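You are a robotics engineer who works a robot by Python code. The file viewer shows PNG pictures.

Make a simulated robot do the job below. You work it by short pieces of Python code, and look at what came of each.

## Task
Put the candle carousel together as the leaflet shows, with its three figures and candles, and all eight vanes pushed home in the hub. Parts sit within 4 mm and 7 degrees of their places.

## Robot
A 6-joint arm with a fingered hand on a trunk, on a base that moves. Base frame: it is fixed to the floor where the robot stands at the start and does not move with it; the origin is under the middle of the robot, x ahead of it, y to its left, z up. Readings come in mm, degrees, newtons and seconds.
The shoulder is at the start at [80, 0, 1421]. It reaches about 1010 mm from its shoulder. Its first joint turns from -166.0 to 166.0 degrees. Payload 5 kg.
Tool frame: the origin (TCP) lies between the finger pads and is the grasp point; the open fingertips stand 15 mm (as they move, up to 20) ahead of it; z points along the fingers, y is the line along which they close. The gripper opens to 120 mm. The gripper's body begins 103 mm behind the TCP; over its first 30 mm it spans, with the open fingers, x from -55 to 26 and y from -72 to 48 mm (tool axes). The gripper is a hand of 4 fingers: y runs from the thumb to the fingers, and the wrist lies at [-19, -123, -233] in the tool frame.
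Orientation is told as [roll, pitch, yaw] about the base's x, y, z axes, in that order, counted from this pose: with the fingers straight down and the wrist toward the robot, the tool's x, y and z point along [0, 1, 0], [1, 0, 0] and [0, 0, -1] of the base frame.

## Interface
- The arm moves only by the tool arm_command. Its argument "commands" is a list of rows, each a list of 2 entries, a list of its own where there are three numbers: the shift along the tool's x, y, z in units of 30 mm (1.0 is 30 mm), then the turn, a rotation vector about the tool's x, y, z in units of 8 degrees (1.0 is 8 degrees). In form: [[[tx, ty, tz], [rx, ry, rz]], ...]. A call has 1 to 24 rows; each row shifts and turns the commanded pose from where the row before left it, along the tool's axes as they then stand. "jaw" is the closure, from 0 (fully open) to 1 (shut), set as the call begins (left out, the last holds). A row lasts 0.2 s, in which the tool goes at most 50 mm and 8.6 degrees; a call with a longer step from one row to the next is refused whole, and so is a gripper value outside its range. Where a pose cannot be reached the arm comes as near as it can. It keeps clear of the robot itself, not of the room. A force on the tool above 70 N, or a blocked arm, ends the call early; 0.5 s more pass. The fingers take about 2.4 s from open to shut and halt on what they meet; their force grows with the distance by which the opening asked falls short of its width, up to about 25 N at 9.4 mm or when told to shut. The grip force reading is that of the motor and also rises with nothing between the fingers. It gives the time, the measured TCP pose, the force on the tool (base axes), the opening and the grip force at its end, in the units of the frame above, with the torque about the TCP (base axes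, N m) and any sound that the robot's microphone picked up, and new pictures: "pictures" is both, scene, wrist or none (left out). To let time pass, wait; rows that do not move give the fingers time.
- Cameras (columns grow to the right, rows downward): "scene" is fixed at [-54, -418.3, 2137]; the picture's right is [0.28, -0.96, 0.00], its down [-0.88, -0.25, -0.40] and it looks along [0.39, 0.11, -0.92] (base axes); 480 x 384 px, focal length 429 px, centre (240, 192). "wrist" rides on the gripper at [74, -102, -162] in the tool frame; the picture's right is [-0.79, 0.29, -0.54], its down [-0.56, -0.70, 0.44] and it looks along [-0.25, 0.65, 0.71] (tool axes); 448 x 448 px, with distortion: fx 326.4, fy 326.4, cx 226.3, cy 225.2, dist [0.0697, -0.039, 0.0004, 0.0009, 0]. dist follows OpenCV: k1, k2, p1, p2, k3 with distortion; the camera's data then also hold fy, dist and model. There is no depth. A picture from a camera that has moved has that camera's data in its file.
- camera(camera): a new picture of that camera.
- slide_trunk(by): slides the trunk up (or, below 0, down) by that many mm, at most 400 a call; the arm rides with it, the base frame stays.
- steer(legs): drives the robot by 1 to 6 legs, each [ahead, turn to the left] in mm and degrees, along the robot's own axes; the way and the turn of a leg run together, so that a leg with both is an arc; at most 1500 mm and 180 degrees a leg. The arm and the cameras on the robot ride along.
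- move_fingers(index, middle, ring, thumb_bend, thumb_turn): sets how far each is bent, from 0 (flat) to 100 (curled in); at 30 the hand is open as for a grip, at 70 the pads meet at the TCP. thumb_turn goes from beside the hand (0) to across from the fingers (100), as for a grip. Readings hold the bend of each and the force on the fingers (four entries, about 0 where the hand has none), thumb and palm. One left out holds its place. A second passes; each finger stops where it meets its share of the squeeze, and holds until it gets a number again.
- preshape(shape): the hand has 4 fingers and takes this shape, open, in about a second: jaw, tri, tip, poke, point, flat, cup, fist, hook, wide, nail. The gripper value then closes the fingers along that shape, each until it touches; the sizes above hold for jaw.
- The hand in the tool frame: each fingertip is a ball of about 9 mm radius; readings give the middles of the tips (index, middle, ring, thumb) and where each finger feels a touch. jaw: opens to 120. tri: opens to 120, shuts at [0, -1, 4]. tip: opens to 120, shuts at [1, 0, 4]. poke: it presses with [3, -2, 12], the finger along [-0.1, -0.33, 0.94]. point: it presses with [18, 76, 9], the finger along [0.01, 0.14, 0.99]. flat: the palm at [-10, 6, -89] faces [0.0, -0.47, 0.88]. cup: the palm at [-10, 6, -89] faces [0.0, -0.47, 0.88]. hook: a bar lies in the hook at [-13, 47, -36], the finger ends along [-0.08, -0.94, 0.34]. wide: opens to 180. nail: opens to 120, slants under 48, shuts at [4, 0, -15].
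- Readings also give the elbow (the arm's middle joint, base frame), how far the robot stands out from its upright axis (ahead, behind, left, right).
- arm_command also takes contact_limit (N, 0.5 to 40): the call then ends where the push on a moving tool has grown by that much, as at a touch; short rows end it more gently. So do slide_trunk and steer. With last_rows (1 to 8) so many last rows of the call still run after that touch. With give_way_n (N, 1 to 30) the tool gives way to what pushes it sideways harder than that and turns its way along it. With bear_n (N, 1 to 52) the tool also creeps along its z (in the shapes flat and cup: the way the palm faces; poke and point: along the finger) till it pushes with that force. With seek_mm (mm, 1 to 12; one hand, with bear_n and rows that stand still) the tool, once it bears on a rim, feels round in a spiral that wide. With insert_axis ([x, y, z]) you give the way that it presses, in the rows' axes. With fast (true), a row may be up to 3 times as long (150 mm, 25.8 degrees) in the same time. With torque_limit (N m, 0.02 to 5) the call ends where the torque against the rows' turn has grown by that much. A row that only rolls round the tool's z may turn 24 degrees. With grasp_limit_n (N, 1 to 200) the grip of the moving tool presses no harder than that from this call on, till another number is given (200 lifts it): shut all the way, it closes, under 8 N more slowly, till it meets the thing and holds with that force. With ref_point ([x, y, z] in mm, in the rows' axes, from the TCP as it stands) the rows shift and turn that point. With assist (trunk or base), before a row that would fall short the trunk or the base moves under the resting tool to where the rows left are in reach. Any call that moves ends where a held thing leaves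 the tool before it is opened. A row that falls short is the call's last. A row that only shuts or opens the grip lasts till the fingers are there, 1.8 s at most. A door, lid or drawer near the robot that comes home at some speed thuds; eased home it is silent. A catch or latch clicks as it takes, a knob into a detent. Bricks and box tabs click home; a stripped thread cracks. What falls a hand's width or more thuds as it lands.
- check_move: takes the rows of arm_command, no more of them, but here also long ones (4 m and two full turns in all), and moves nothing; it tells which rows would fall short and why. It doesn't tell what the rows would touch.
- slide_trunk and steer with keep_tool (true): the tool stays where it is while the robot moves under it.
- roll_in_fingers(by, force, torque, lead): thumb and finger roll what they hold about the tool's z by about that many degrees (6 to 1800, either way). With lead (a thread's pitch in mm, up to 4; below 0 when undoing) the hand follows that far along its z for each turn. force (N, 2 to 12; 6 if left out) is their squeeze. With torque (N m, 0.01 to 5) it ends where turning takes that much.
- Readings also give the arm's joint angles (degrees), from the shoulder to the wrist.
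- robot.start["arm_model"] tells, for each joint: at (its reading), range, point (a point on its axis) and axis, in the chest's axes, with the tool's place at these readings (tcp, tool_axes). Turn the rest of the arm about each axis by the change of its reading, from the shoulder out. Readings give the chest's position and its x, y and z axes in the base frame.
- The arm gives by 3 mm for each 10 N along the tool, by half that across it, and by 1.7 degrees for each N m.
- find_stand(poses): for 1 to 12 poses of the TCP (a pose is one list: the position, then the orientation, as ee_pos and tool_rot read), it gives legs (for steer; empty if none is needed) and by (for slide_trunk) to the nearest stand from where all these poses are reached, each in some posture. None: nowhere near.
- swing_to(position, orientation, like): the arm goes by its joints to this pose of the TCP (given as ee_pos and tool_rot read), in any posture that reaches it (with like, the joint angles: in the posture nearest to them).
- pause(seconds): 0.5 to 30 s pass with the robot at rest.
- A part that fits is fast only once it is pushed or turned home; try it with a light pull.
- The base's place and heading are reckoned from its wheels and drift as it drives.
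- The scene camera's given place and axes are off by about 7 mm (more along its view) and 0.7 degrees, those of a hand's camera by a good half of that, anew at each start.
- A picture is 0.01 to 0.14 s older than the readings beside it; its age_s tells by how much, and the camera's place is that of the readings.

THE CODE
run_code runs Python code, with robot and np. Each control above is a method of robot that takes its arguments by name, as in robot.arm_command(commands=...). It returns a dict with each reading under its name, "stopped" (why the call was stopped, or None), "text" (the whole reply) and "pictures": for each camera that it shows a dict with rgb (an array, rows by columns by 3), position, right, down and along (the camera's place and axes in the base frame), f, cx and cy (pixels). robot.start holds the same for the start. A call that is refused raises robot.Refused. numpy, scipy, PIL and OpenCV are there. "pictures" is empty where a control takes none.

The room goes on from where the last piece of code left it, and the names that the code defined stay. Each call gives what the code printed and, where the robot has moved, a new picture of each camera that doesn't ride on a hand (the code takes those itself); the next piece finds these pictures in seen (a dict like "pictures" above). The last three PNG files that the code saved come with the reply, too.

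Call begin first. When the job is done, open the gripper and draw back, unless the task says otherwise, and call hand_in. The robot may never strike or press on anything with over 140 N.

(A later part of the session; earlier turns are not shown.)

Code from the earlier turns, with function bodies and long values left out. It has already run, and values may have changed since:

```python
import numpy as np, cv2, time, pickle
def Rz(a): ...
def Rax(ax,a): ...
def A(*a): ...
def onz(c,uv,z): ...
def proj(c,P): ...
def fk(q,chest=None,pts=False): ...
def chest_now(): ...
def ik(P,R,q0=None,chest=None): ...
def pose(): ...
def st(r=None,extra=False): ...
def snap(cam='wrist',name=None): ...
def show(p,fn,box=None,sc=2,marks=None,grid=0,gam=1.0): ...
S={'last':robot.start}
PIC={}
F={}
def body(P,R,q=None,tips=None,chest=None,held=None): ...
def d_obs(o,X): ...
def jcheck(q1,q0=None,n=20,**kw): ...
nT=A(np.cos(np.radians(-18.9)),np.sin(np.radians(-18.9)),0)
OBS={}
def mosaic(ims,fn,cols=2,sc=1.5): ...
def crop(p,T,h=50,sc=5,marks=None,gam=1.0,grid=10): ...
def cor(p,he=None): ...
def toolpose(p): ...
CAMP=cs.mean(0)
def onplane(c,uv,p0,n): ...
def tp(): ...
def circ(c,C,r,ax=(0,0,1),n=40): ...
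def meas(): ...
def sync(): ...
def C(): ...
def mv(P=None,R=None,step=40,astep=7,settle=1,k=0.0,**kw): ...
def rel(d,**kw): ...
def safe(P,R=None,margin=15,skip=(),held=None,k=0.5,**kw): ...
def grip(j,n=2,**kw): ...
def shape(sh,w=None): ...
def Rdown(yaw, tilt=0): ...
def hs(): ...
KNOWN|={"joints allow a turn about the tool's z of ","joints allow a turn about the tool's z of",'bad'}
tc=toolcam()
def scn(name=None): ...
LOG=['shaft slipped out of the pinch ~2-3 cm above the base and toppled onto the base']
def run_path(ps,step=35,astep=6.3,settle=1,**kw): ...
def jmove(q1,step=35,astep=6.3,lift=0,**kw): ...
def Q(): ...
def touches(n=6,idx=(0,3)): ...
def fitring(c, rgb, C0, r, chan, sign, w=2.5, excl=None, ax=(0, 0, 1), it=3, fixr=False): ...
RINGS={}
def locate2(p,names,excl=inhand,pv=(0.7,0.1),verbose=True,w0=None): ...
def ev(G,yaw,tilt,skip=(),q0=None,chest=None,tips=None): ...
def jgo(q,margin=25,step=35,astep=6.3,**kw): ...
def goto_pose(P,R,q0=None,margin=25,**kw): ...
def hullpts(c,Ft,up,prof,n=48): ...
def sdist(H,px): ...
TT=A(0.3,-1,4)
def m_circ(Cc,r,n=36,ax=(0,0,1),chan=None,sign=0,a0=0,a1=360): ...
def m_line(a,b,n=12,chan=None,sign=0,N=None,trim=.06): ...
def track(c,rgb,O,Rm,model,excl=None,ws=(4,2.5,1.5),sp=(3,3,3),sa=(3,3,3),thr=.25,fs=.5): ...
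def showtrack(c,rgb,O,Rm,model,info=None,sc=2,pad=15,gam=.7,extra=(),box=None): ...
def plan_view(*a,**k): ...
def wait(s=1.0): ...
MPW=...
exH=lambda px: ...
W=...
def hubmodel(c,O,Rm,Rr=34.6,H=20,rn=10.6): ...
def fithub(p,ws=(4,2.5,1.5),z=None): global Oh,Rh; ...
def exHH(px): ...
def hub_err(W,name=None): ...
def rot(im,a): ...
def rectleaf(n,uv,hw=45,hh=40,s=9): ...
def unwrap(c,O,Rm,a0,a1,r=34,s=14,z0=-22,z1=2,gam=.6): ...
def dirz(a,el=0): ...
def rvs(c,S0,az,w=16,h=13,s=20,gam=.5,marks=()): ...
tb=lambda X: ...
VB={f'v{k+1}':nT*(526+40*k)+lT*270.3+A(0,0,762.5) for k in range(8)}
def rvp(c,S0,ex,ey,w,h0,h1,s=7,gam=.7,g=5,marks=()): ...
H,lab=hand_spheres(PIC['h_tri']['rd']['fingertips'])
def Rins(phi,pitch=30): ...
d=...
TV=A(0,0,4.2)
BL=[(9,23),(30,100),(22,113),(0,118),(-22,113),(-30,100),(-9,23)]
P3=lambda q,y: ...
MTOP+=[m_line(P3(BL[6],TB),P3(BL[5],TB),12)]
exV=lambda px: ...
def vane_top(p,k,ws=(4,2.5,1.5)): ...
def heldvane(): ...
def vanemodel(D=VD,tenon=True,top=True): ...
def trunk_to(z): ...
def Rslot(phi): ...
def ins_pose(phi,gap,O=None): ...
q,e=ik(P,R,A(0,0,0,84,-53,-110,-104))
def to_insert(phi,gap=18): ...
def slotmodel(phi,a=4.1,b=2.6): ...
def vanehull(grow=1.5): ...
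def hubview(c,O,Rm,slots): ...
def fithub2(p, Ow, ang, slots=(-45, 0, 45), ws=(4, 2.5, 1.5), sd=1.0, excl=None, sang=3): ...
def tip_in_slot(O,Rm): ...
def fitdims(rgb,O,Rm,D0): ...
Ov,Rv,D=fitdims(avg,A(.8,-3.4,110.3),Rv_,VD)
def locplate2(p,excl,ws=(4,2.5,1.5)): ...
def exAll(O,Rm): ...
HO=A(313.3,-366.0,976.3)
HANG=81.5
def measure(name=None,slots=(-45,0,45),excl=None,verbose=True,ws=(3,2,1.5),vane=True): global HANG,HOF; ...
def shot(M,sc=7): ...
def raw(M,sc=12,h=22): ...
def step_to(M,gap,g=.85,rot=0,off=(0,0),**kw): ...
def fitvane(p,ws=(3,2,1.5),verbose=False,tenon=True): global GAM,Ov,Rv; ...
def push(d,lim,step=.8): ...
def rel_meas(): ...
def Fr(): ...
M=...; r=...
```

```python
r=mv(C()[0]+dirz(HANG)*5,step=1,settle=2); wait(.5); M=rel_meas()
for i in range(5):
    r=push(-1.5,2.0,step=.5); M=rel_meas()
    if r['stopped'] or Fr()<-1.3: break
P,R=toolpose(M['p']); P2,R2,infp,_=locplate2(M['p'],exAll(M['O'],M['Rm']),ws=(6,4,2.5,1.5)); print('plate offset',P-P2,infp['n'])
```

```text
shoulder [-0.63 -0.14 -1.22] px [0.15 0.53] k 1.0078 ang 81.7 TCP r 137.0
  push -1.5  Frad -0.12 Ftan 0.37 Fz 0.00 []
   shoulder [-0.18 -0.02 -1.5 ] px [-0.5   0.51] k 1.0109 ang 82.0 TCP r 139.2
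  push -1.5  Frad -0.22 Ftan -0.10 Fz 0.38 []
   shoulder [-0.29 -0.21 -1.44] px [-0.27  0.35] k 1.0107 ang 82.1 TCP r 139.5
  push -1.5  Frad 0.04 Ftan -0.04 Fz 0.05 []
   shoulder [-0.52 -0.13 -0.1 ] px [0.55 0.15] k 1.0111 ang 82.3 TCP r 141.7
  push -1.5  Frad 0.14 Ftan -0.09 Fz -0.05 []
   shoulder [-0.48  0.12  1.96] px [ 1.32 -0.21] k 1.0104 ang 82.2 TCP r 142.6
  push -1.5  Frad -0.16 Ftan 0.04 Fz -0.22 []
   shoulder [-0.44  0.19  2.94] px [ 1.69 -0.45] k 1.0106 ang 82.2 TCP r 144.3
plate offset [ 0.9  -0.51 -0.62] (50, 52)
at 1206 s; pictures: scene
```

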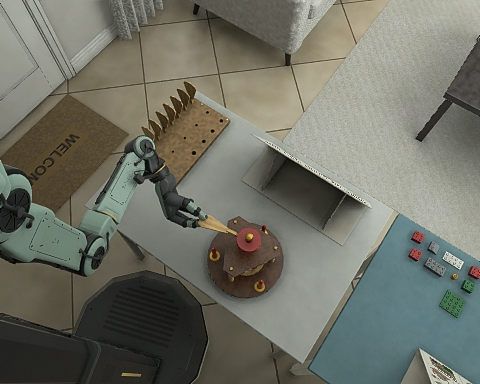

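```python
LOG.append('carousel slid ~2-3 mm on the table during a 4 N test push on vane 1')
r=push(6.5,2.5,step=.7); M=rel_meas()
for i in range(4):
    if Fr()>1.5 or r['stopped']: break
    r=push(.8,2.5,step=.3); M=rel_meas()
# ease the push off, then open
r=mv(C()[0]+dirz(HANG)*1.2,step=.6,settle=2); wait(.5); print(Fr())
grip(1-8/120.,n=2); wait(.5); grip(1-26/120.,n=2); wait(.8); hs()
M=rel_meas(); PIC['a10']=M['p']
r=mv(C()[0]+dirz(HANG)*26,step=4,contact_limit=2); st(None,True); p=snap(name='a11')
mosaic([show(q,None,box=(90,250,270,400),sc=4.5) for q in (M['p'],p)],'t.png',sc=1)
```

```text
push 6.5  Frad 0.20 Ftan 0.04 Fz -0.28 []
   shoulder [-0.31 -0.03 -1.44] px [-0.33  0.56] k 1.0105 ang 81.7 TCP r 138.6
  push 0.8  Frad 0.26 Ftan -0.35 Fz 0.07 []
   shoulder [-0.39 -0.06 -1.82] px [-0.39  0.66] k 1.0097 ang 81.7 TCP r 136.7
  push 0.8  Frad -0.27 Ftan -0.38 Fz -0.13 []
   shoulder [-0.43 -0.13 -1.69] px [-0.26  0.57] k 1.0092 ang 81.8 TCP r 136.6
  push 0.8  Frad 0.86 Ftan -0.19 Fz -0.15 []
   shoulder [-0.45 -0.14 -1.64] px [-0.2   0.54] k 1.0080 ang 81.7 TCP r 136.4
  push 0.8  Frad 0.83 Ftan -0.08 Fz 0.12 []
   shoulder [-0.48 -0.2  -1.74] px [-0.19  0.51] k 1.0079 ang 81.5 TCP r 136.0
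0.8363190317894745
w 26.5 ff 0.1 tips [12.2, 21.8, 4.6] [-10.9, 22.3, 3.2] [0.4, -24.0, 3.1] fF [0.0, 0.0, 0.0, 0.0, 0.0, 0.1] F [0.0, 0.1, -1.0] M [-0.03, -0.02, -0.01] [('mean force', [0.16, 0.09, 0.27])]
   shoulder [-0.18  2.76 -6.26] px [-4.55  4.78] k 1.0145 ang 78.2 TCP r 136.1
t 1223.2 pos [340.0, -205.2, 966.4] rot [86.5, 61.6, 167.1] F [-0.3, 0.5, 0.2] M [0.0, 0.03, 0.0] w 26.5 ff 0.0 stop: None
   q [-1.2, 0.3, 0.0, 82.9, -49.9, -111.2, -100.7] elbow [119.8, 1.5, 1149.3] tips [[12.2, 21.8, 4.6], [-10.9, 22.3, 3.2], [-31.9, -8.7, -66.7], [0.4, -24.0, 3.1]] fF [0.0, 0.0, 0.0, 0.1, 0.0, 0.0] bend [62.0, 62.0, 95.0, 61.0, 100.0]
at 1223 s; pictures: scene, t.png
```

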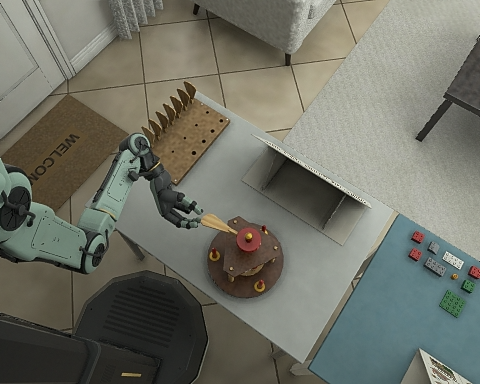

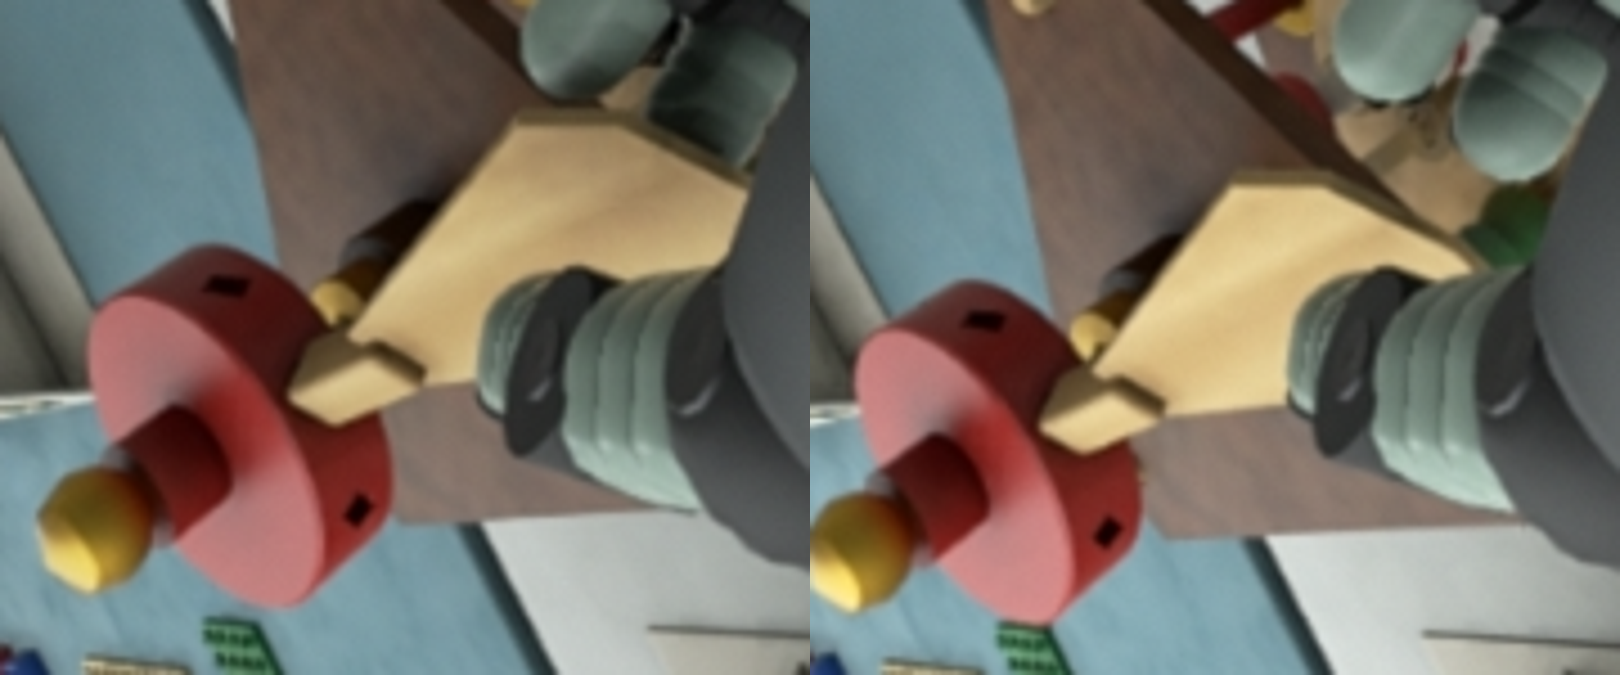

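```python
def leave():
    q=Q(); q[0]-=14; q[5]+=3; w=jcheck(q); assert w[0]>0,w; jmove(q,step=20,astep=3)
leave()
OBS['rotor']=('cyl',A(313,-368,0),154,943,987)
PO=A(313.0,-368.2,906.1); HO=A(313.1,-368.0,976.3)
shape('flat')
J=HO+dirz(76)*35+A(0,0,-10)
seeds=[A(60,10,0,90,30,-90,-40),A(40,0,0,90,-30,-80,40),A(20,0,0,90,-70,-70,-20)]
cs=plan_view(J,76,89,170,uvs=((130,280),(110,350),(100,150),(200,380),(200,80),(60,250)),seeds=seeds)
for x in cs[:5]: print(x)
cs2=plan_view(J,166,25,170,uvs=((130,280),(110,350),(100,150),(200,380),(200,80),(60,250)),seeds=seeds)
for x in cs2[:5]: print(x)
```

```text
(np.float64(193.7679073366761), array([  79.26,    2.12,    0.  ,   88.15,   70.69,  -97.74, -112.69]), (200, 380), 60, (31.2, 'rotor', 'cam'))
(np.float64(193.7679073366761), array([  79.26,    2.12,    0.  ,   88.15,   70.69,  -97.74, -112.69]), (200, 380), 60, (31.2, 'rotor', 'cam'))
(np.float64(193.76790733667616), array([  79.26,    2.12,    0.  ,   88.15,   70.69,  -97.74, -112.69]), (200, 380), 60, (31.2, 'rotor', 'cam'))
(np.float64(200.47154482837146), array([  81.59,    4.  ,    0.  ,   81.92,   77.36,  -96.28, -103.77]), (200, 380), 75, (30.5, 'rotor', 'cam'))
(np.float64(200.47154482837152), array([  81.59,    4.  ,    0.  ,   81.92,   77.36,  -96.28, -103.77]), (200, 380), 75, (30.5, 'rotor', 'cam'))
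at 1226 s; pictures: scene
```

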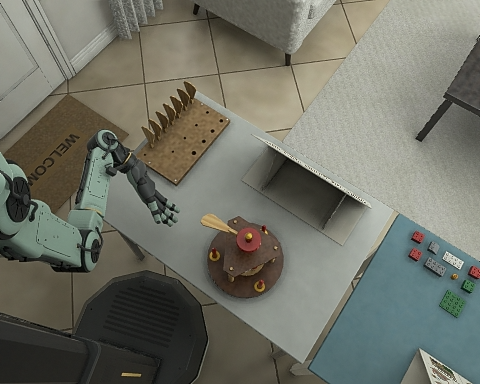

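```python
q=cs[0][1]; P,R=fk(q); W,lab=body(P,R,q); print(P,P+R@CAMP,J,len(W),len(lab))
d=d_obs(OBS['rotor'],W[:,:3])-W[:,3]
for l in np.unique(lab): print(l,d[lab==l].min().round(1),W[lab==l][d[lab==l].argmin()])
```

```text
Traceback (most recent call last):
  File "code200", line 1, in <module>
    q=cs[0][1]; P,R=fk(q); W,lab=body(P,R,q); print(P,P+R@CAMP,J,len(W),len(lab))
      ~~^^^
IndexError: list index out of range
at 1226 s; pictures: none, as the robot has not moved
```

```python
jgo(cs2[0][1],step=25,astep=5); wait(.6); p=snap(name='a12'); c=cor(p)
mosaic([show(p,None,sc=1.8),crop(c,J,h=45,sc=9,gam=.7)],'t.png',sc=1)
```

```text
at 1235 s; pictures: scene, t.png
```

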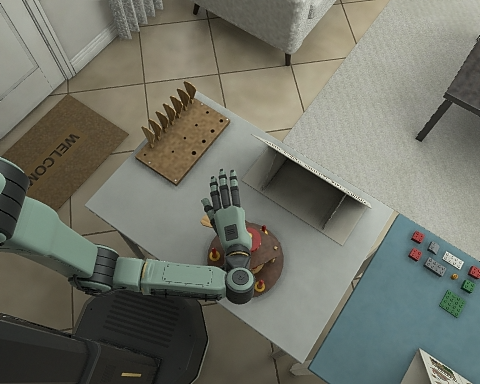

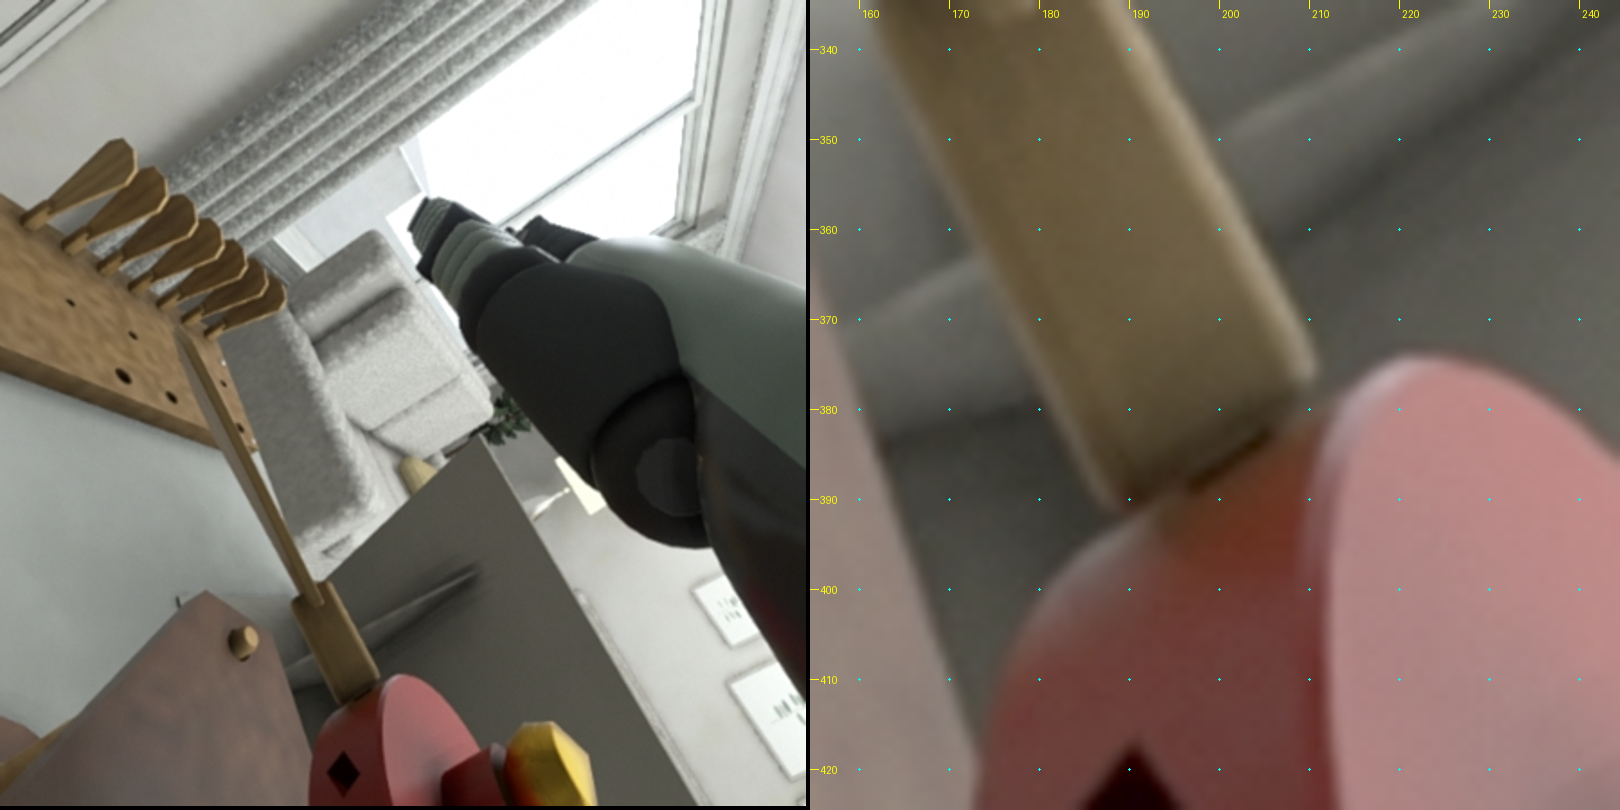

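```python
def seated_model():
    M=[m_line(P3(BL[i],0),P3(BL[(i+1)%7],0),8) for i in range(6)]
    return M
tipw=onplane(c,(181/1.8,335/1.8),J,dirz(76+90)); print('tip',tipw,(tipw-HO)@dirz(76),'droop',np.degrees(np.arctan2(J[2]-tipw[2],118)))
ROT=dict(ang=76.0,filled=[0])   # slot k lies at ang+45k
def set_rotor(full=False):
    for k in list(OBS):
        if k.startswith('ro'): OBS.pop(k)
    if full: OBS['rotor']=('cyl',HO,154,940,987); return
    for k in ROT['filled']:
        a=ROT['ang']+45*k; Rs=Rslot(a); S0=HO+A(0,0,-10)+dirz(a)*34.5
        OBS['ro%da'%k]=('box',S0+Rs@A(0,0,92)-A(0,0,3),Rs,A(30,5,26)); OBS['ro%db'%k]=('box',S0+Rs@A(0,0,33),Rs,A(17,6,33))
set_rotor(True)
KN=HO+A(0,0,23)
tipsK=[[11.5,28,5],[-11.5,28,5],[-33,-8,-66],[0,-30,3]]
for y in (25,10,-20,-50,-80,-100): ev(KN,y,0,skip=('knob','hub'),tips=tipsK)
```

```text
tip [ 351.49 -214.03  957.08] 158.68247550407648 droop 4.469435843895028
25 0 [  73.27   12.08    0.     96.12   39.14 -109.38  -85.21] 0.0 [(2.5, 'rotor', 'f0'), (21.8, 'shaft', 'f0'), (58.4, 'bush', 'f0')]
10 0 [  74.05    7.72    0.    101.9    37.74 -102.09  -73.37] 0.0 [(2.5, 'rotor', 'f0'), (22.0, 'shaft', 'f0'), (58.5, 'bush', 'f0')]
-20 0 [ 72.06  -0.85   0.   112.09  28.37 -86.81 -47.42] 0.0 [(2.5, 'rotor', 'f0'), (22.6, 'shaft', 'f0'), (58.7, 'bush', 'f0')]
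-50 0 [ 64.13  -6.93   0.   118.36   8.73 -75.44 -13.59] 0.0 [(2.5, 'rotor', 'f0'), (22.5, 'shaft', 'th'), (58.9, 'bush', 'f0')]
-80 0 [ 52.57  -7.39   0.   118.8  -16.46 -78.13  25.98] 0.0 [(2.5, 'rotor', 'f0'), (22.1, 'shaft', 'th'), (59.1, 'bush', 'f0')]
-100 0 [ 46.12  -4.26   0.   115.7  -29.11 -87.81  48.8 ] 0.0 [(2.5, 'rotor', 'f0'), (22.0, 'shaft', 'th'), (59.2, 'bush', 'f0')]
at 1235 s; pictures: none, as the robot has not moved
```

```python
def hub_top(p):
    P,R=toolpose(p); O=R.T@(HO-P); Rm=R.T@np.eye(3)
    M=[m_circ(A(0,0,-.5),34.2,60,chan=(1,-1,0),sign=-1),m_circ(A(0,0,28.3),7.6,20)]
    v=Rm.T@(tc['position']-O); a=np.degrees(np.arctan2(v[1],v[0]))
    M=[m_circ(A(0,0,-.5),34.2,40,a0=a+95,a1=a+265,chan=(1,-1,0),sign=-1),m_circ(A(0,0,-19.5),34.2,36,a0=a-75,a1=a+75,chan=(1,-1,0),sign=-1),m_circ(A(0,0,0),10.6,20,a0=a-70,a1=a+70,chan=(1,0,0),sign=1)]
    O,Rm,inf=track(tc,p['rgb'],O,Rm,M,exH,ws=(6,4,2),sp=(3,3,.05),sa=(1,1,.01)); inf['M']=M; return O,Rm,inf
def turn_hub(delta,y0=None,pics=None):
    y0=(-40-delta/2) if y0 is None else y0
    set_rotor(True); R=Rdown(y0,0); KN=HO+A(0,0,23.5)
    if S['last']['shape']!='tri': shape('tri',42)
    else: grip(1-42/120.)
    goto_pose(KN+A(0,0,45)-R@TT,R,q0=[70,0,0,105,20,-90,-50],margin=22); 
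    mv(KN+A(0,0,24)-R@TT,R,step=8,k=.5); wait(.5)
    p=snap(); O,Rm,inf=hub_top(p); k=O+Rm@A(0,0,23.5); print(' knob in tool',k,inf['n'],np.degrees(Rm[:2,2])); assert np.abs(k[:2]).max()<6
    if pics is not None: pics.append(showtrack(tc,p['rgb'],O,Rm,inf['M'],inf,sc=1.6,box=(0,0,448,448)))
    P,R=C(); r=mv(P+R@A(k[0]-.3,k[1]+0,24),step=3,contact_limit=2); assert not r.get('bad')
    grip(1.0,n=3,grasp_limit_n=5); wait(1.2); T=touches(2,(0,1,3)); assert T is not None
    P,R=C(); ctr=P+R@A(.3,0,4); n=int(abs(delta)/3)+1
    ps=[(ctr+Rz(delta*t)@(P-ctr),Rz(delta*t)@R) for t in np.linspace(0,1,n+1)[1:]]
    run_path(ps,step=1,astep=1,settle=2); wait(.5); print(' after turn',S['last']['mean force'],S['last']['finger forces'])
    grip(1-22/120.,n=2); wait(.5); grip(1-42/120.,n=2); wait(.5)
    ROT['ang']+=delta
    r=rel((0,0,45),step=8,contact_limit=2); p=snap()
    if pics is not None: pics.append(show(p,None,sc=1.6))
    return p
pics=[]; p=turn_hub(-78,pics=pics); mosaic(pics,'t.png',sc=1)
```

```text
Traceback (most recent call last):
  File "code203", line 26, in <module>
    pics=[]; p=turn_hub(-78,pics=pics); mosaic(pics,'t.png',sc=1)
               ~~~~~~~~^^^^^^^^^^^^^^^
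  File "code203", line 12, in turn_hub
    goto_pose(KN+A(0,0,45)-R@TT,R,q0=[70,0,0,105,20,-90,-50],margin=22);
    ~~~~~~~~~^^^^^^^^^^^^^^^^^^^^^^^^^^^^^^^^^^^^^^^^^^^^^^^^^^^^^^^^^^
AssertionError: (-30.5, 31.4)
at 1239 s; pictures: scene
```

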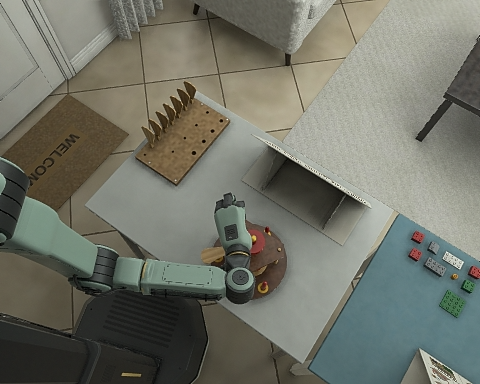

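```python
r=wait(1); st(r,True); p=snap(name='a13'); s_=scn('s13')
set_rotor(True); W,lab=body(*pose(),Q()); d=d_obs(OBS['rotor'],W[:,:3])-W[:,3]
for l in np.unique(lab): print(l,d[lab==l].min().round(1),W[lab==l][d[lab==l].argmin()])
mosaic([show(p,None,sc=1.8),show(s_,None,box=(180,180,320,320),sc=5.7)],'t.png',sc=1)
```

```text
t 1239.8 pos [370.7, -309.1, 984.6] rot [-22.5, -30.8, 37.7] F [-0.4, -0.6, 1.2] M [-0.01, 0.01, -0.02] w 41.2 ff 0.0 stop: None
   q [79.2, 2.1, 0.0, 87.9, 70.9, -97.6, -113.0] elbow [91.2, -50.9, 1151.0] tips [[11.0, 29.8, 4.7], [-12.1, 29.0, 5.6], [-32.1, -7.8, -65.8], [0.2, -30.6, 4.6]] fF [0.0, 0.0, 0.1, 0.1, 0.0, 0.0] bend [56.0, 57.0, 95.0, 56.0, 100.0]
    mean force : [0.13, -0.31, 0.09]
cam 29.4 [ 166.81 -299.03 1039.83   24.  ]
elbow 136.5 [ 109.63 -159.26 1113.02   50.  ]
f0 -3.5 [ 389.3  -284.15  992.51    9.  ]
f1 3.0 [ 398.78 -304.24  998.98    9.  ]
f2 36.2 [ 361.12 -333.44 1034.17   11.  ]
farm 81.2 [ 147.49 -357.91 1113.02   45.38]
palm 57.4 [ 343.77 -285.38 1064.36   20.  ]
th -30.8 [ 352.62 -325.07  965.22    9.  ]
uarm 220.3 [  89.23  -52.5  1151.77   65.  ]
wrist 64.8 [ 215.77 -365.42 1089.83   38.  ]
at 1240 s; pictures: scene, t.png
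```

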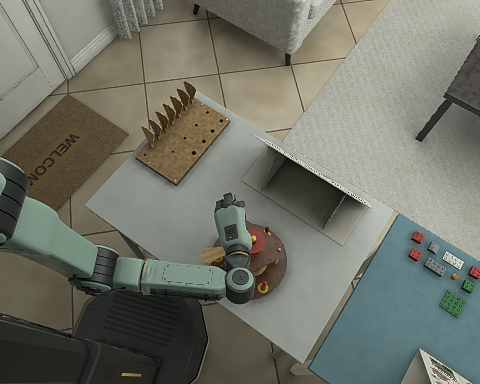

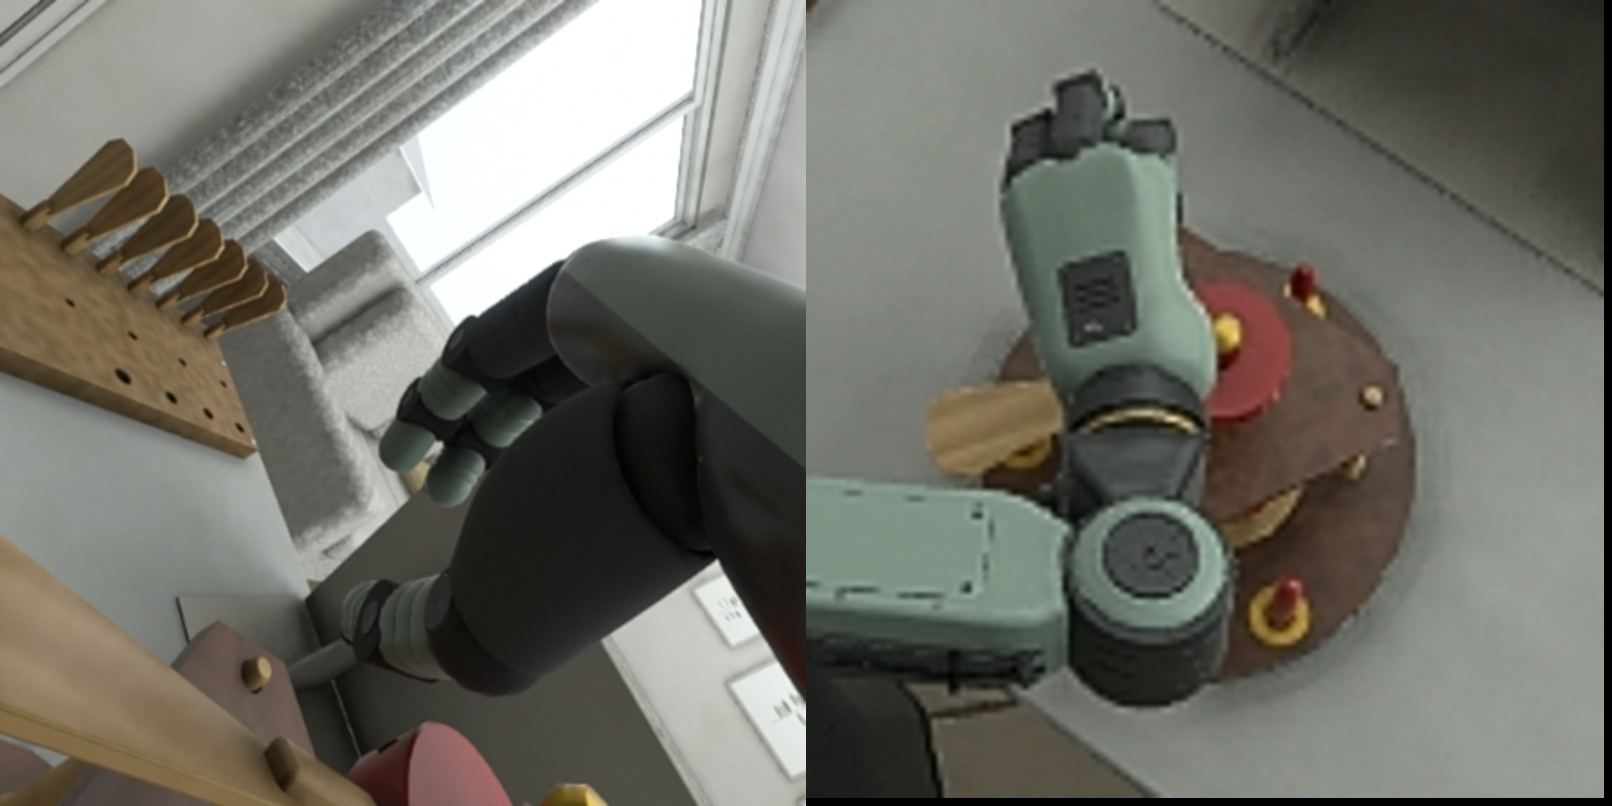

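```python
LOG.append('thumb bumped the hub when I changed finger shape too close: carousel slid ~13 mm, rotor turned ~45 deg, nothing fell')
sync(); r=rel((0,0,75),step=6,contact_limit=2); st(None,True)
_shape=shape
def shape(sh,w=None):
    # a change of shape sweeps a wide space: only where all of it is free
    P,R=pose(); pts=np.array([(x,y,z) for x in(-60,0,75) for y in(-90,-30,30,90,140) for z in(-90,-40,20)],float)@R.T+P
    m=min(d_obs(o,pts).min() for o in OBS.values()); assert m>15,('too near for a change of shape',m)
    _shape(sh,w)
p=snap(name='a14'); s_=scn('s14')
mosaic([show(p,None,sc=1.8),show(s_,None,box=(180,180,320,320),sc=5.7)],'t.png',sc=1)
```

```text
t 1243.2 pos [370.1, -307.2, 1060.8] rot [-22.5, -30.8, 37.6] F [-0.5, 0.2, 0.4] M [-0.02, -0.03, 0.01] w 41.2 ff 0.0 stop: None
   q [79.3, 1.8, 0.0, 101.0, 72.9, -101.6, -100.6] elbow [91.3, -51.7, 1151.3] tips [[11.0, 29.8, 4.7], [-12.1, 29.0, 5.6], [-32.1, -7.8, -65.8], [0.2, -30.6, 4.6]] fF [0.0, 0.1, 0.0, 0.0, 0.1, 0.0] bend [56.0, 57.0, 95.0, 56.0, 100.0]
at 1243 s; pictures: scene, t.png
```

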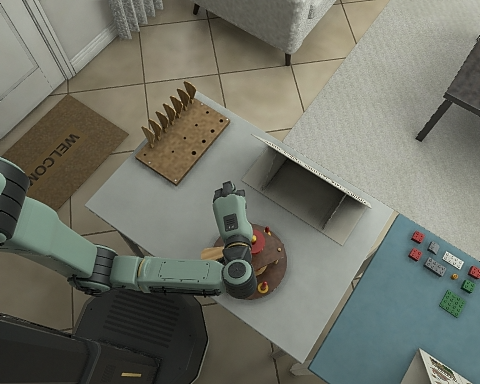

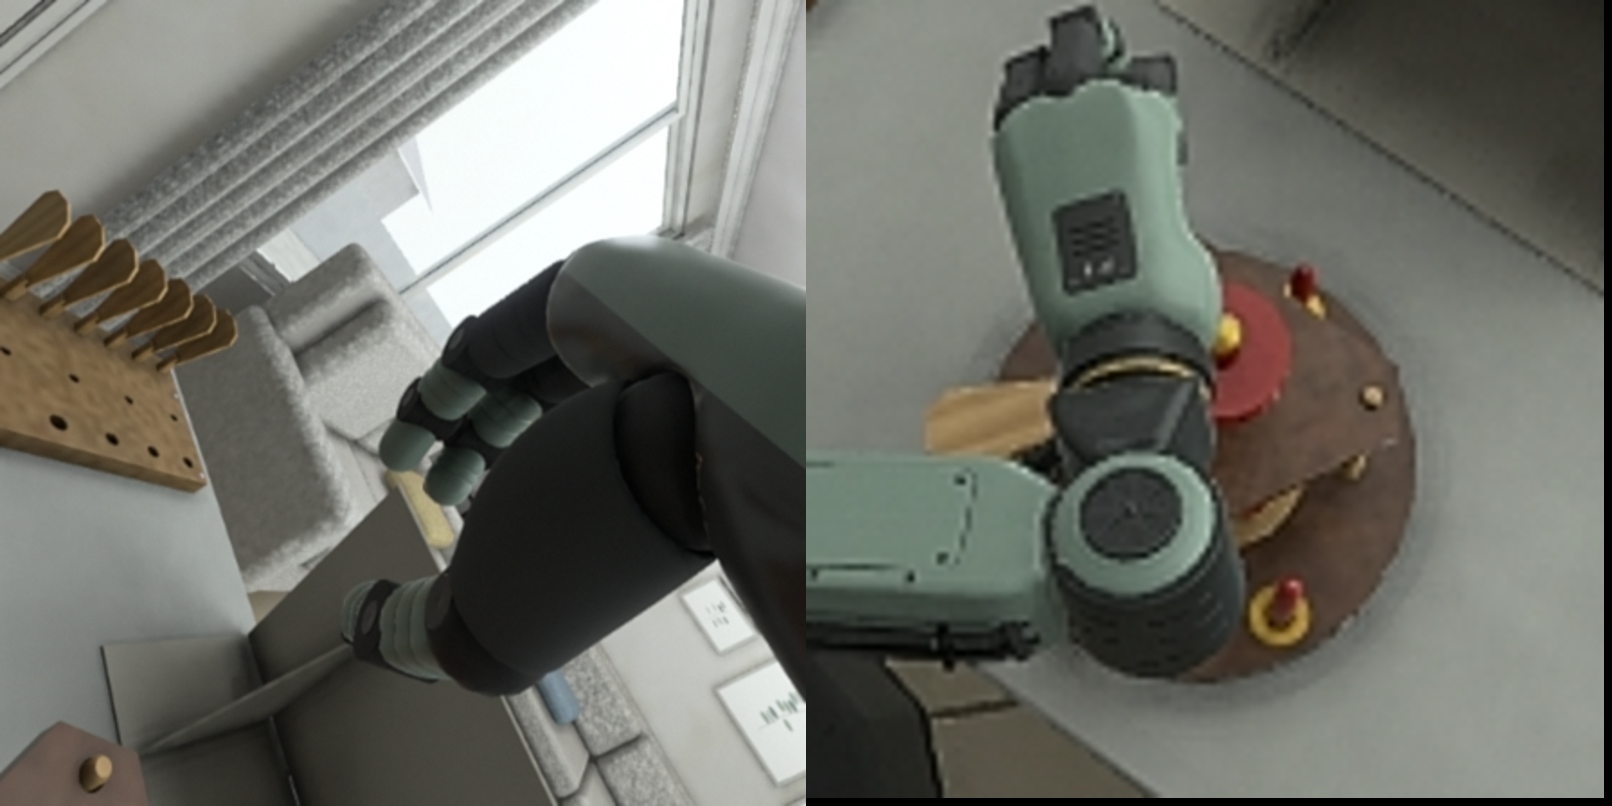

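```python
OBS['rotor']=('cyl',A(310,-378,0),165,940,990); OBS['knob']=('cyl',A(310,-378,0),25,957,1008)
R=Rdown(-25,0); goto_pose(A(330,-420,1075),R,q0=[70,0,0,105,20,-90,-50],margin=30); wait(.6)
p=snap(name='a15'); c=cor(p)
show(p,'w.png',sc=2.4,grid=20,gam=.8,marks=[circ(c,HO,34),circ(c,A(313,-368,766),126)])
```

```text
at 1247 s; pictures: scene, w.png
```

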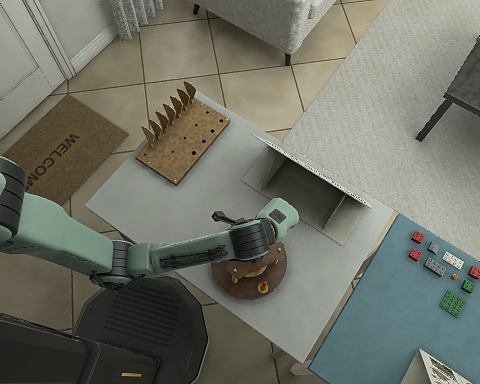

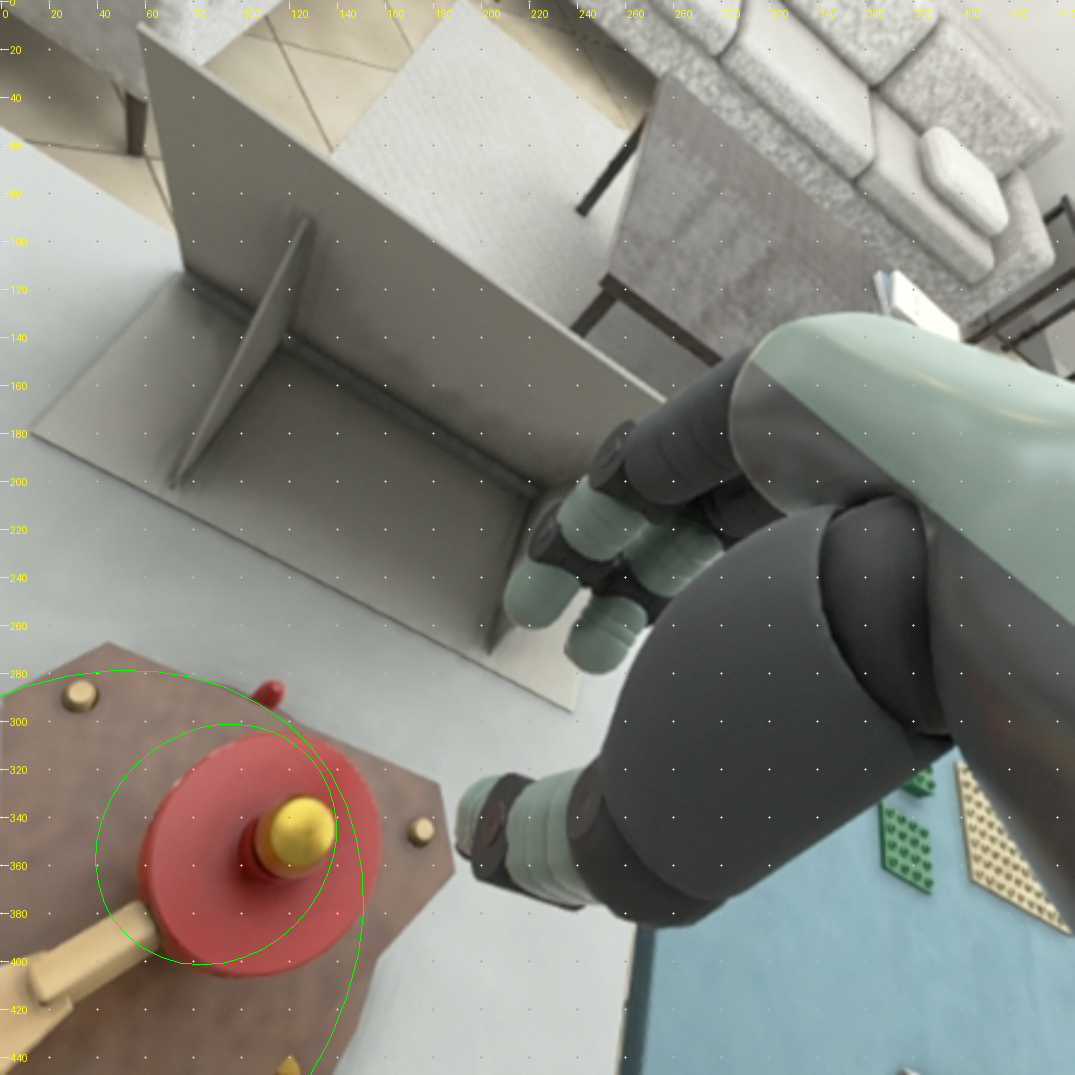

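```python
t1=onz(c,(32.7,289),912.1); t2=onz(c,(176,345.6),912.1); print(t1,t2,np.linalg.norm(t1-t2))
ang=np.degrees(np.arctan2(*(t1-t2)[[1,0]]))-30; mid=(t1+t2)/2; POn=mid-dirz(ang-60)*42; print(ang,POn)
PO=A(*POn[:2],906.1); PR=Rz(ang); HO=A(*POn[:2],976.3)
O,Rm,inf=hub_top(p); P,R=toolpose(p); print('hub',P+R@O,np.degrees((R@Rm)[:2,2]),inf['n'])
H=hullpts(tc,O,Rm[:,2],[(-20,36),(0,36)]); ex=lambda px:exH(px)|(sdist(H,px)<2)|((px[:,0]<70)&(px[:,1]>370))
Opw,Rpw,infp=track(c,p['rgb'],PO,PR,MPW[:6]+MPW[8:],ex,sp=(3,3,.3),sa=(.05,.05,2)); print(Opw,np.degrees(np.arctan2(Rpw[1,0],Rpw[0,0])),infp['n'])
def rereg(Onew,angnew):
    global PO,PR,HO,CARA,CARO
    Rr=Rz(angnew-CARA); f=lambda X:A(*(Rr@A(X[0]-CARO[0],X[1]-CARO[1],0))[:2]+Onew[:2],X[2])
    for k in ('base','bearing','shaft','disc','discs','mush','snow','tree','P1','P2','P3','K1','K2','K3','plate','boss','bush'): o=OBS[k]; OBS[k]=(o[0],f(np.array(o[1],float)))+tuple(o[2:])
    for k in ('C1','C2','C3','H1','H2','H3'): F[k]=f(F[k]); RINGS[k]=(F[k],)+tuple(RINGS[k][1:])
    CARA=angnew; CARO=A(*Onew[:2],0); PO=A(*Onew[:2],906.1); PR=Rz(angnew); HO=A(*Onew[:2],976.3)
    OBS['hub']=('cyl',HO,35,955,978); OBS['knob']=('cyl',HO,12,957,1007)
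CARA=41.6; CARO=A(313.3,-366.3,0); rereg(Opw,np.degrees(np.arctan2(Rpw[1,0],Rpw[0,0])))
b=onz(c,(16,407),970); print('vane angle',np.degrees(np.arctan2(*(b-(P+R@O))[[1,0]])))
showtrack(c,p['rgb'],Opw,Rpw,MPW[:6]+MPW[8:],infp,sc=5,box=(0,255,200,448),extra=[proj(tc,m['X']@Rm.T+O) for m in inf['M']]).save('t.png')
```

```text
[ 373.29 -324.75  912.1 ] [ 328.04 -462.93  912.1 ] 145.3991167826981
41.86559399357367 [ 310.75 -380.77  912.1 ]
hub [ 309.74 -382.28  976.31] [-10.09   4.32] (52, 93)
[ 311.4  -381.13  906.55] 41.603471746332914 (66, 68)
vane angle 119.53881196045215
at 1247 s; pictures: t.png
```

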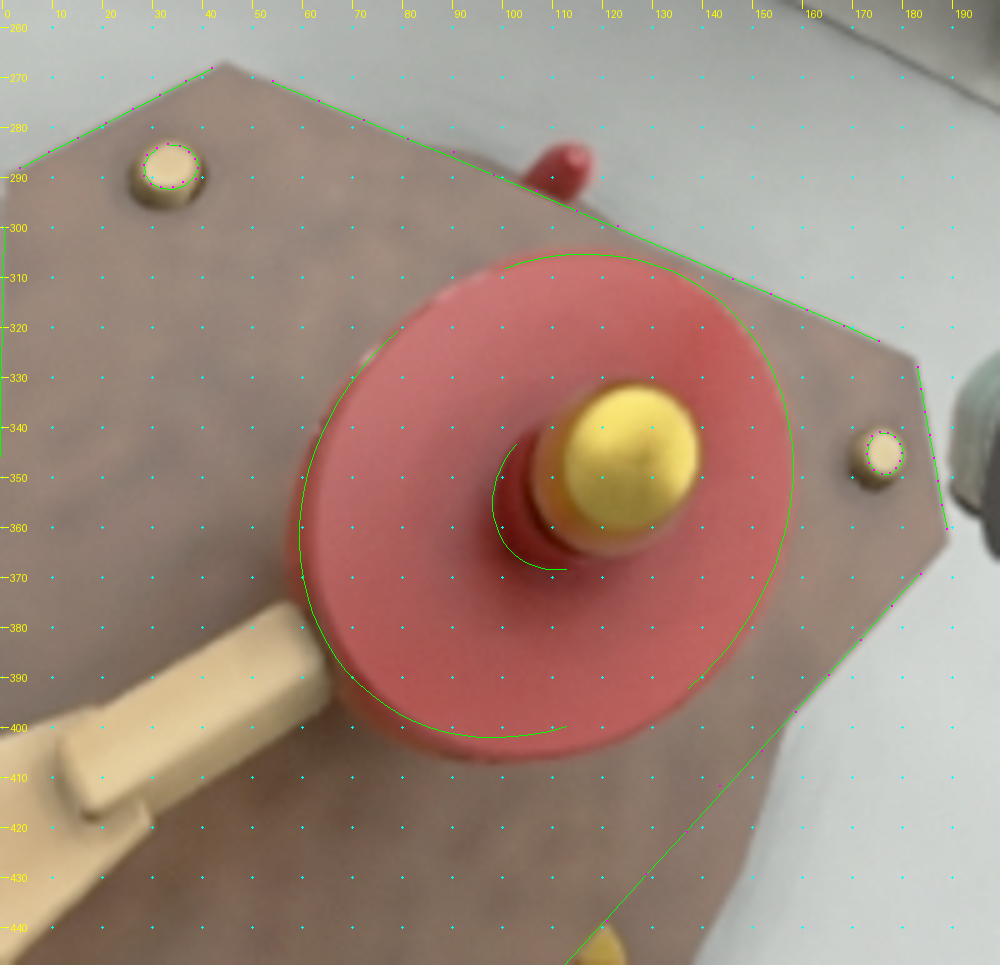

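```python
print(fitring(c,c['rgb'],HO,34,(1,-1,0),-1,w=3))
def hub_top(p):
    P,R=toolpose(p); O=R.T@(HO-P); Rm=R.T@np.eye(3)
    v=Rm.T@(tc['position']-O); a=np.degrees(np.arctan2(v[1],v[0]))
    M=[m_circ(A(0,0,-.7),34.4,50,a0=a+80,a1=a+280,chan=(1,-1,0),sign=-1),m_circ(A(0,0,0),10.6,20,a0=a-70,a1=a+70,chan=(1,0,0),sign=1)]
    O,Rm,inf=track(tc,p['rgb'],O,Rm,M,exH,ws=(6,4,2),sp=(3,3,.05),sa=(.3,.3,.01)); inf['M']=M; return O,Rm,inf
O,Rm,inf=hub_top(p); P,R=toolpose(p); print('hub',P+R@O,inf['n'])
ROT.update(ang=119.5,filled=[0])
pics=[]; p=turn_hub(59,pics=pics); mosaic(pics,'t.png',sc=1)
```

```text
(array([ 310.57, -382.51,  976.3 ]), np.float64(35.15180063166915), 58)
hub [ 311.32 -382.8   976.31] (49, 67)
 knob in tool [-3.01 -1.64 28.42] (33, 35) [-6.57 -2.51]
touch [[8.3, 10.0, 4.0], [-5.9, 8.8, 5.0], [-0.2, -9.9, 5.4]] tips [[11.4, 15.9, 6.4], [-11.8, 12.7, 4.6], [0.4, -18.5, 4.4]] w 12.2 fF [3.2, 1.6, 0.0, 0.1, 4.1, 0.0] Fm [-0.11 -0.12  0.64]
 after turn [-0.1, -0.25, 0.92] [3.8, 2.0, 0.0, 0.1, 5.3, 0.0]
at 1269 s; pictures: scene, t.png
```

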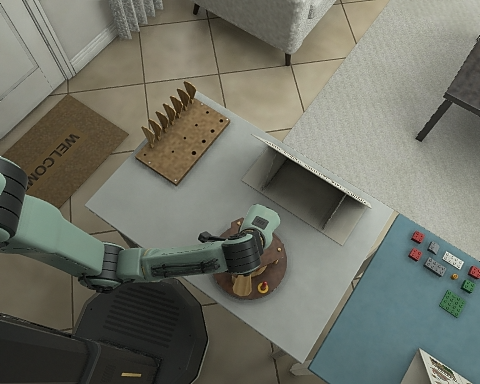

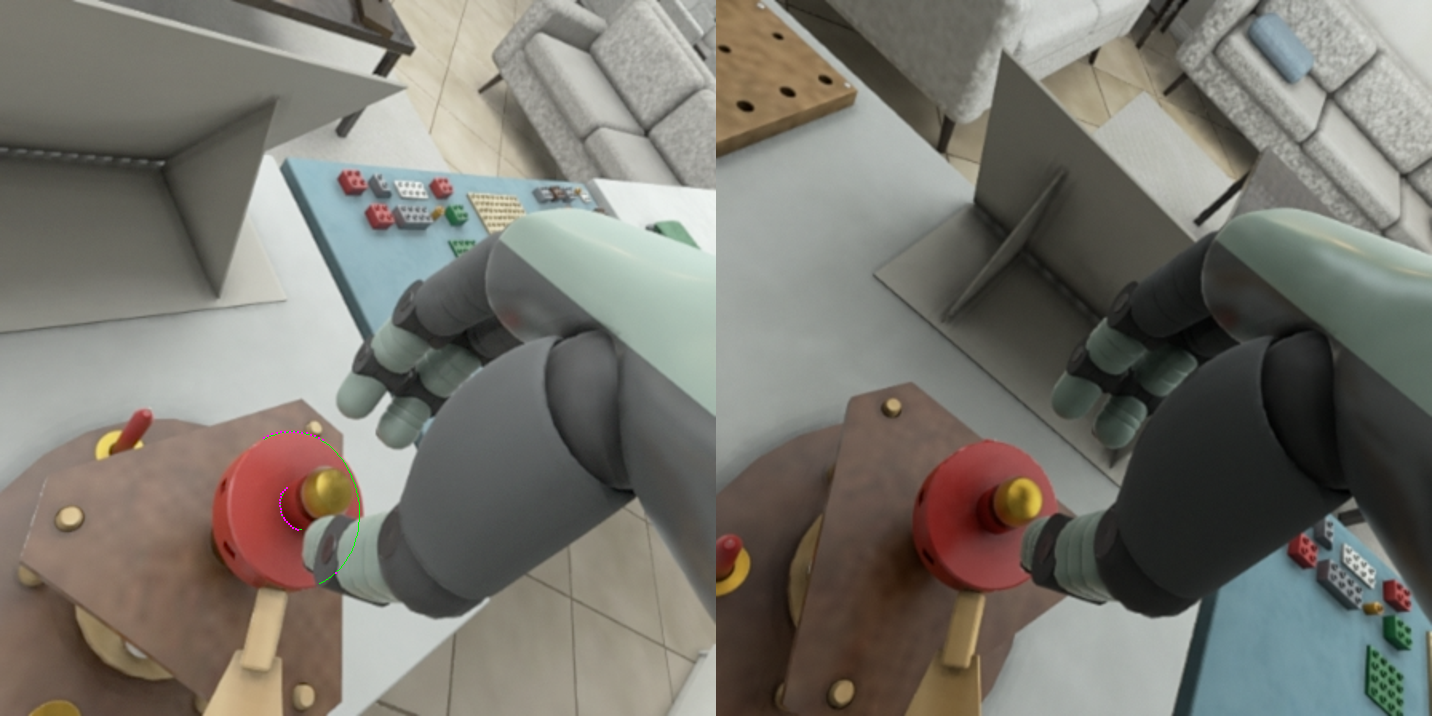

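```python
def pick_vane(k,pics):
    global Ov,Rv
    Rp=Rdown(-18.9,0); cp,cR=chest_now(); Pg=VB[k]+A(0,0,106)-Rp@TV; q0=[0,15,0,70,-15,-50,25]
    for z in (cp[2],1520,1490,1460,1430):
        q,e=ik(Pg,Rp,q0,(A(cp[0],cp[1],z),cR))
        if e<.3 and q[3]>35: break
    set_rotor(True)
    if cp[2]-z>5:
        goto_pose(VB['v2']+A(0,0,118+40+cp[2]-z)-Rp@TV,Rp,q0=q0); trunk_to(z)
    goto_pose(VB[k]+A(0,0,118+40)-Rp@TV,Rp,q0=q0); grip(1-15/120.)
    safe(VB[k]+A(0,0,118+14)-Rp@TV,Rp,margin=2,step=10); wait(.6)
    p=snap(); O,Rm,inf,t=vane_top(p,k,ws=(6,4,2.5,1.5)); assert inf['n'][0]>24 and np.abs(t[:2]).max()<6
    P,R=C(); r=mv(P+R@A(t[0]-.3,t[1]-.5,12),step=3,contact_limit=1.5); wait(.5); assert not r.get('bad')
    p=snap(); O,Rm,inf,t=vane_top(p,k)
    P,R=C(); r=mv(P+R@A((t[0]-.3)*.7,(t[1]-.5)*.7,t[2]-7),step=2,contact_limit=1.5); assert not r.get('bad')
    grip(1-8/120.,n=3); wait(.5); hs()
    p=snap(); O,Rm,inf,t=vane_top(p,k)
    P,R=C(); r=mv(P+R@A((t[0]-.3)*.5,(t[1]-.3)*.5,t[2]+.5),step=1.5,contact_limit=1.5); wait(.5); hs()
    p=snap(); O,Rm,inf,t=vane_top(p,k); pics.append(showtrack(tc,p['rgb'],O,Rm,MTOP,inf,sc=4,box=(130,220,290,370)))
    zv=(O[2]+(meas()[0][2]-VB[k][2]))/2
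    grip(1.0,n=3,grasp_limit_n=12); wait(1.2); T=touches(2,(0,1,3)); assert T is not None
    r=rel((0,0,8),step=1.5,contact_limit=6); assert not r.get('bad')
    r=rel((0,0,24),step=3,contact_limit=6); assert not r.get('bad'); OBS.pop(k)
    Ov=A(.5,-2,zv); Rv=Rz(-1.0)@Rax([1,0,0],1)@np.diag([1,-1,-1.])
    # back toward the robot, over the bare table
    P,R=C(); safe(P-nT*((VB[k]@nT)-430),margin=-6,held=heldvane(),step=20); wait(.6)
    p=snap(name='h'+k); inf=fitvane(p,ws=(6,4,2.5,1.5),verbose=True); inf=fitvane(p,verbose=True)
    pics.append(showtrack(tc,p['rgb'],Ov,Rv,vanemodel(),inf,sc=6,box=(130,260,235,360)))
pics=[]; pick_vane('v2',pics); mosaic(pics,'t.png',sc=1)
```

```text
top in tool [ 1.18  3.15 25.75] [1.24 3.99 0.   3.02 0.   0.1 ] (38, 40)
 top in tool [-0.69  0.68 13.98] [0.68 2.78 0.   3.01 0.   0.04] (42, 42)
t 1281.1 pos [624.7, 70.1, 880.6] rot [0.3, -0.2, -18.9] F [-0.1, 0.2, 1.1] M [0.01, -0.04, 0.02] w 15.8 ff 0.1 stop: stopped in row 5: the force on the tool changed by as much as was asked; the commanded pose now lies on the row's line, as far along as the tool got
    touch : [None, [-8.7, 35.4, 3.0], None, None]
    stopped in row 5 : the force on the tool changed by as much as was asked; the commanded pose now lies on the row's line, as far along as the tool got
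Traceback (most recent call last):
  File "code209", line 29, in <module>
    pics=[]; pick_vane('v2',pics); mosaic(pics,'t.png',sc=1)
             ~~~~~~~~~^^^^^^^^^^^
  File "code209", line 15, in pick_vane
    P,R=C(); r=mv(P+R@A((t[0]-.3)*.7,(t[1]-.5)*.7,t[2]-7),step=2,contact_limit=1.5); assert not r.get('bad')
                                                                                            ^^^^^^^^^^^^^^^^
AssertionError
at 1281 s; pictures: scene
```

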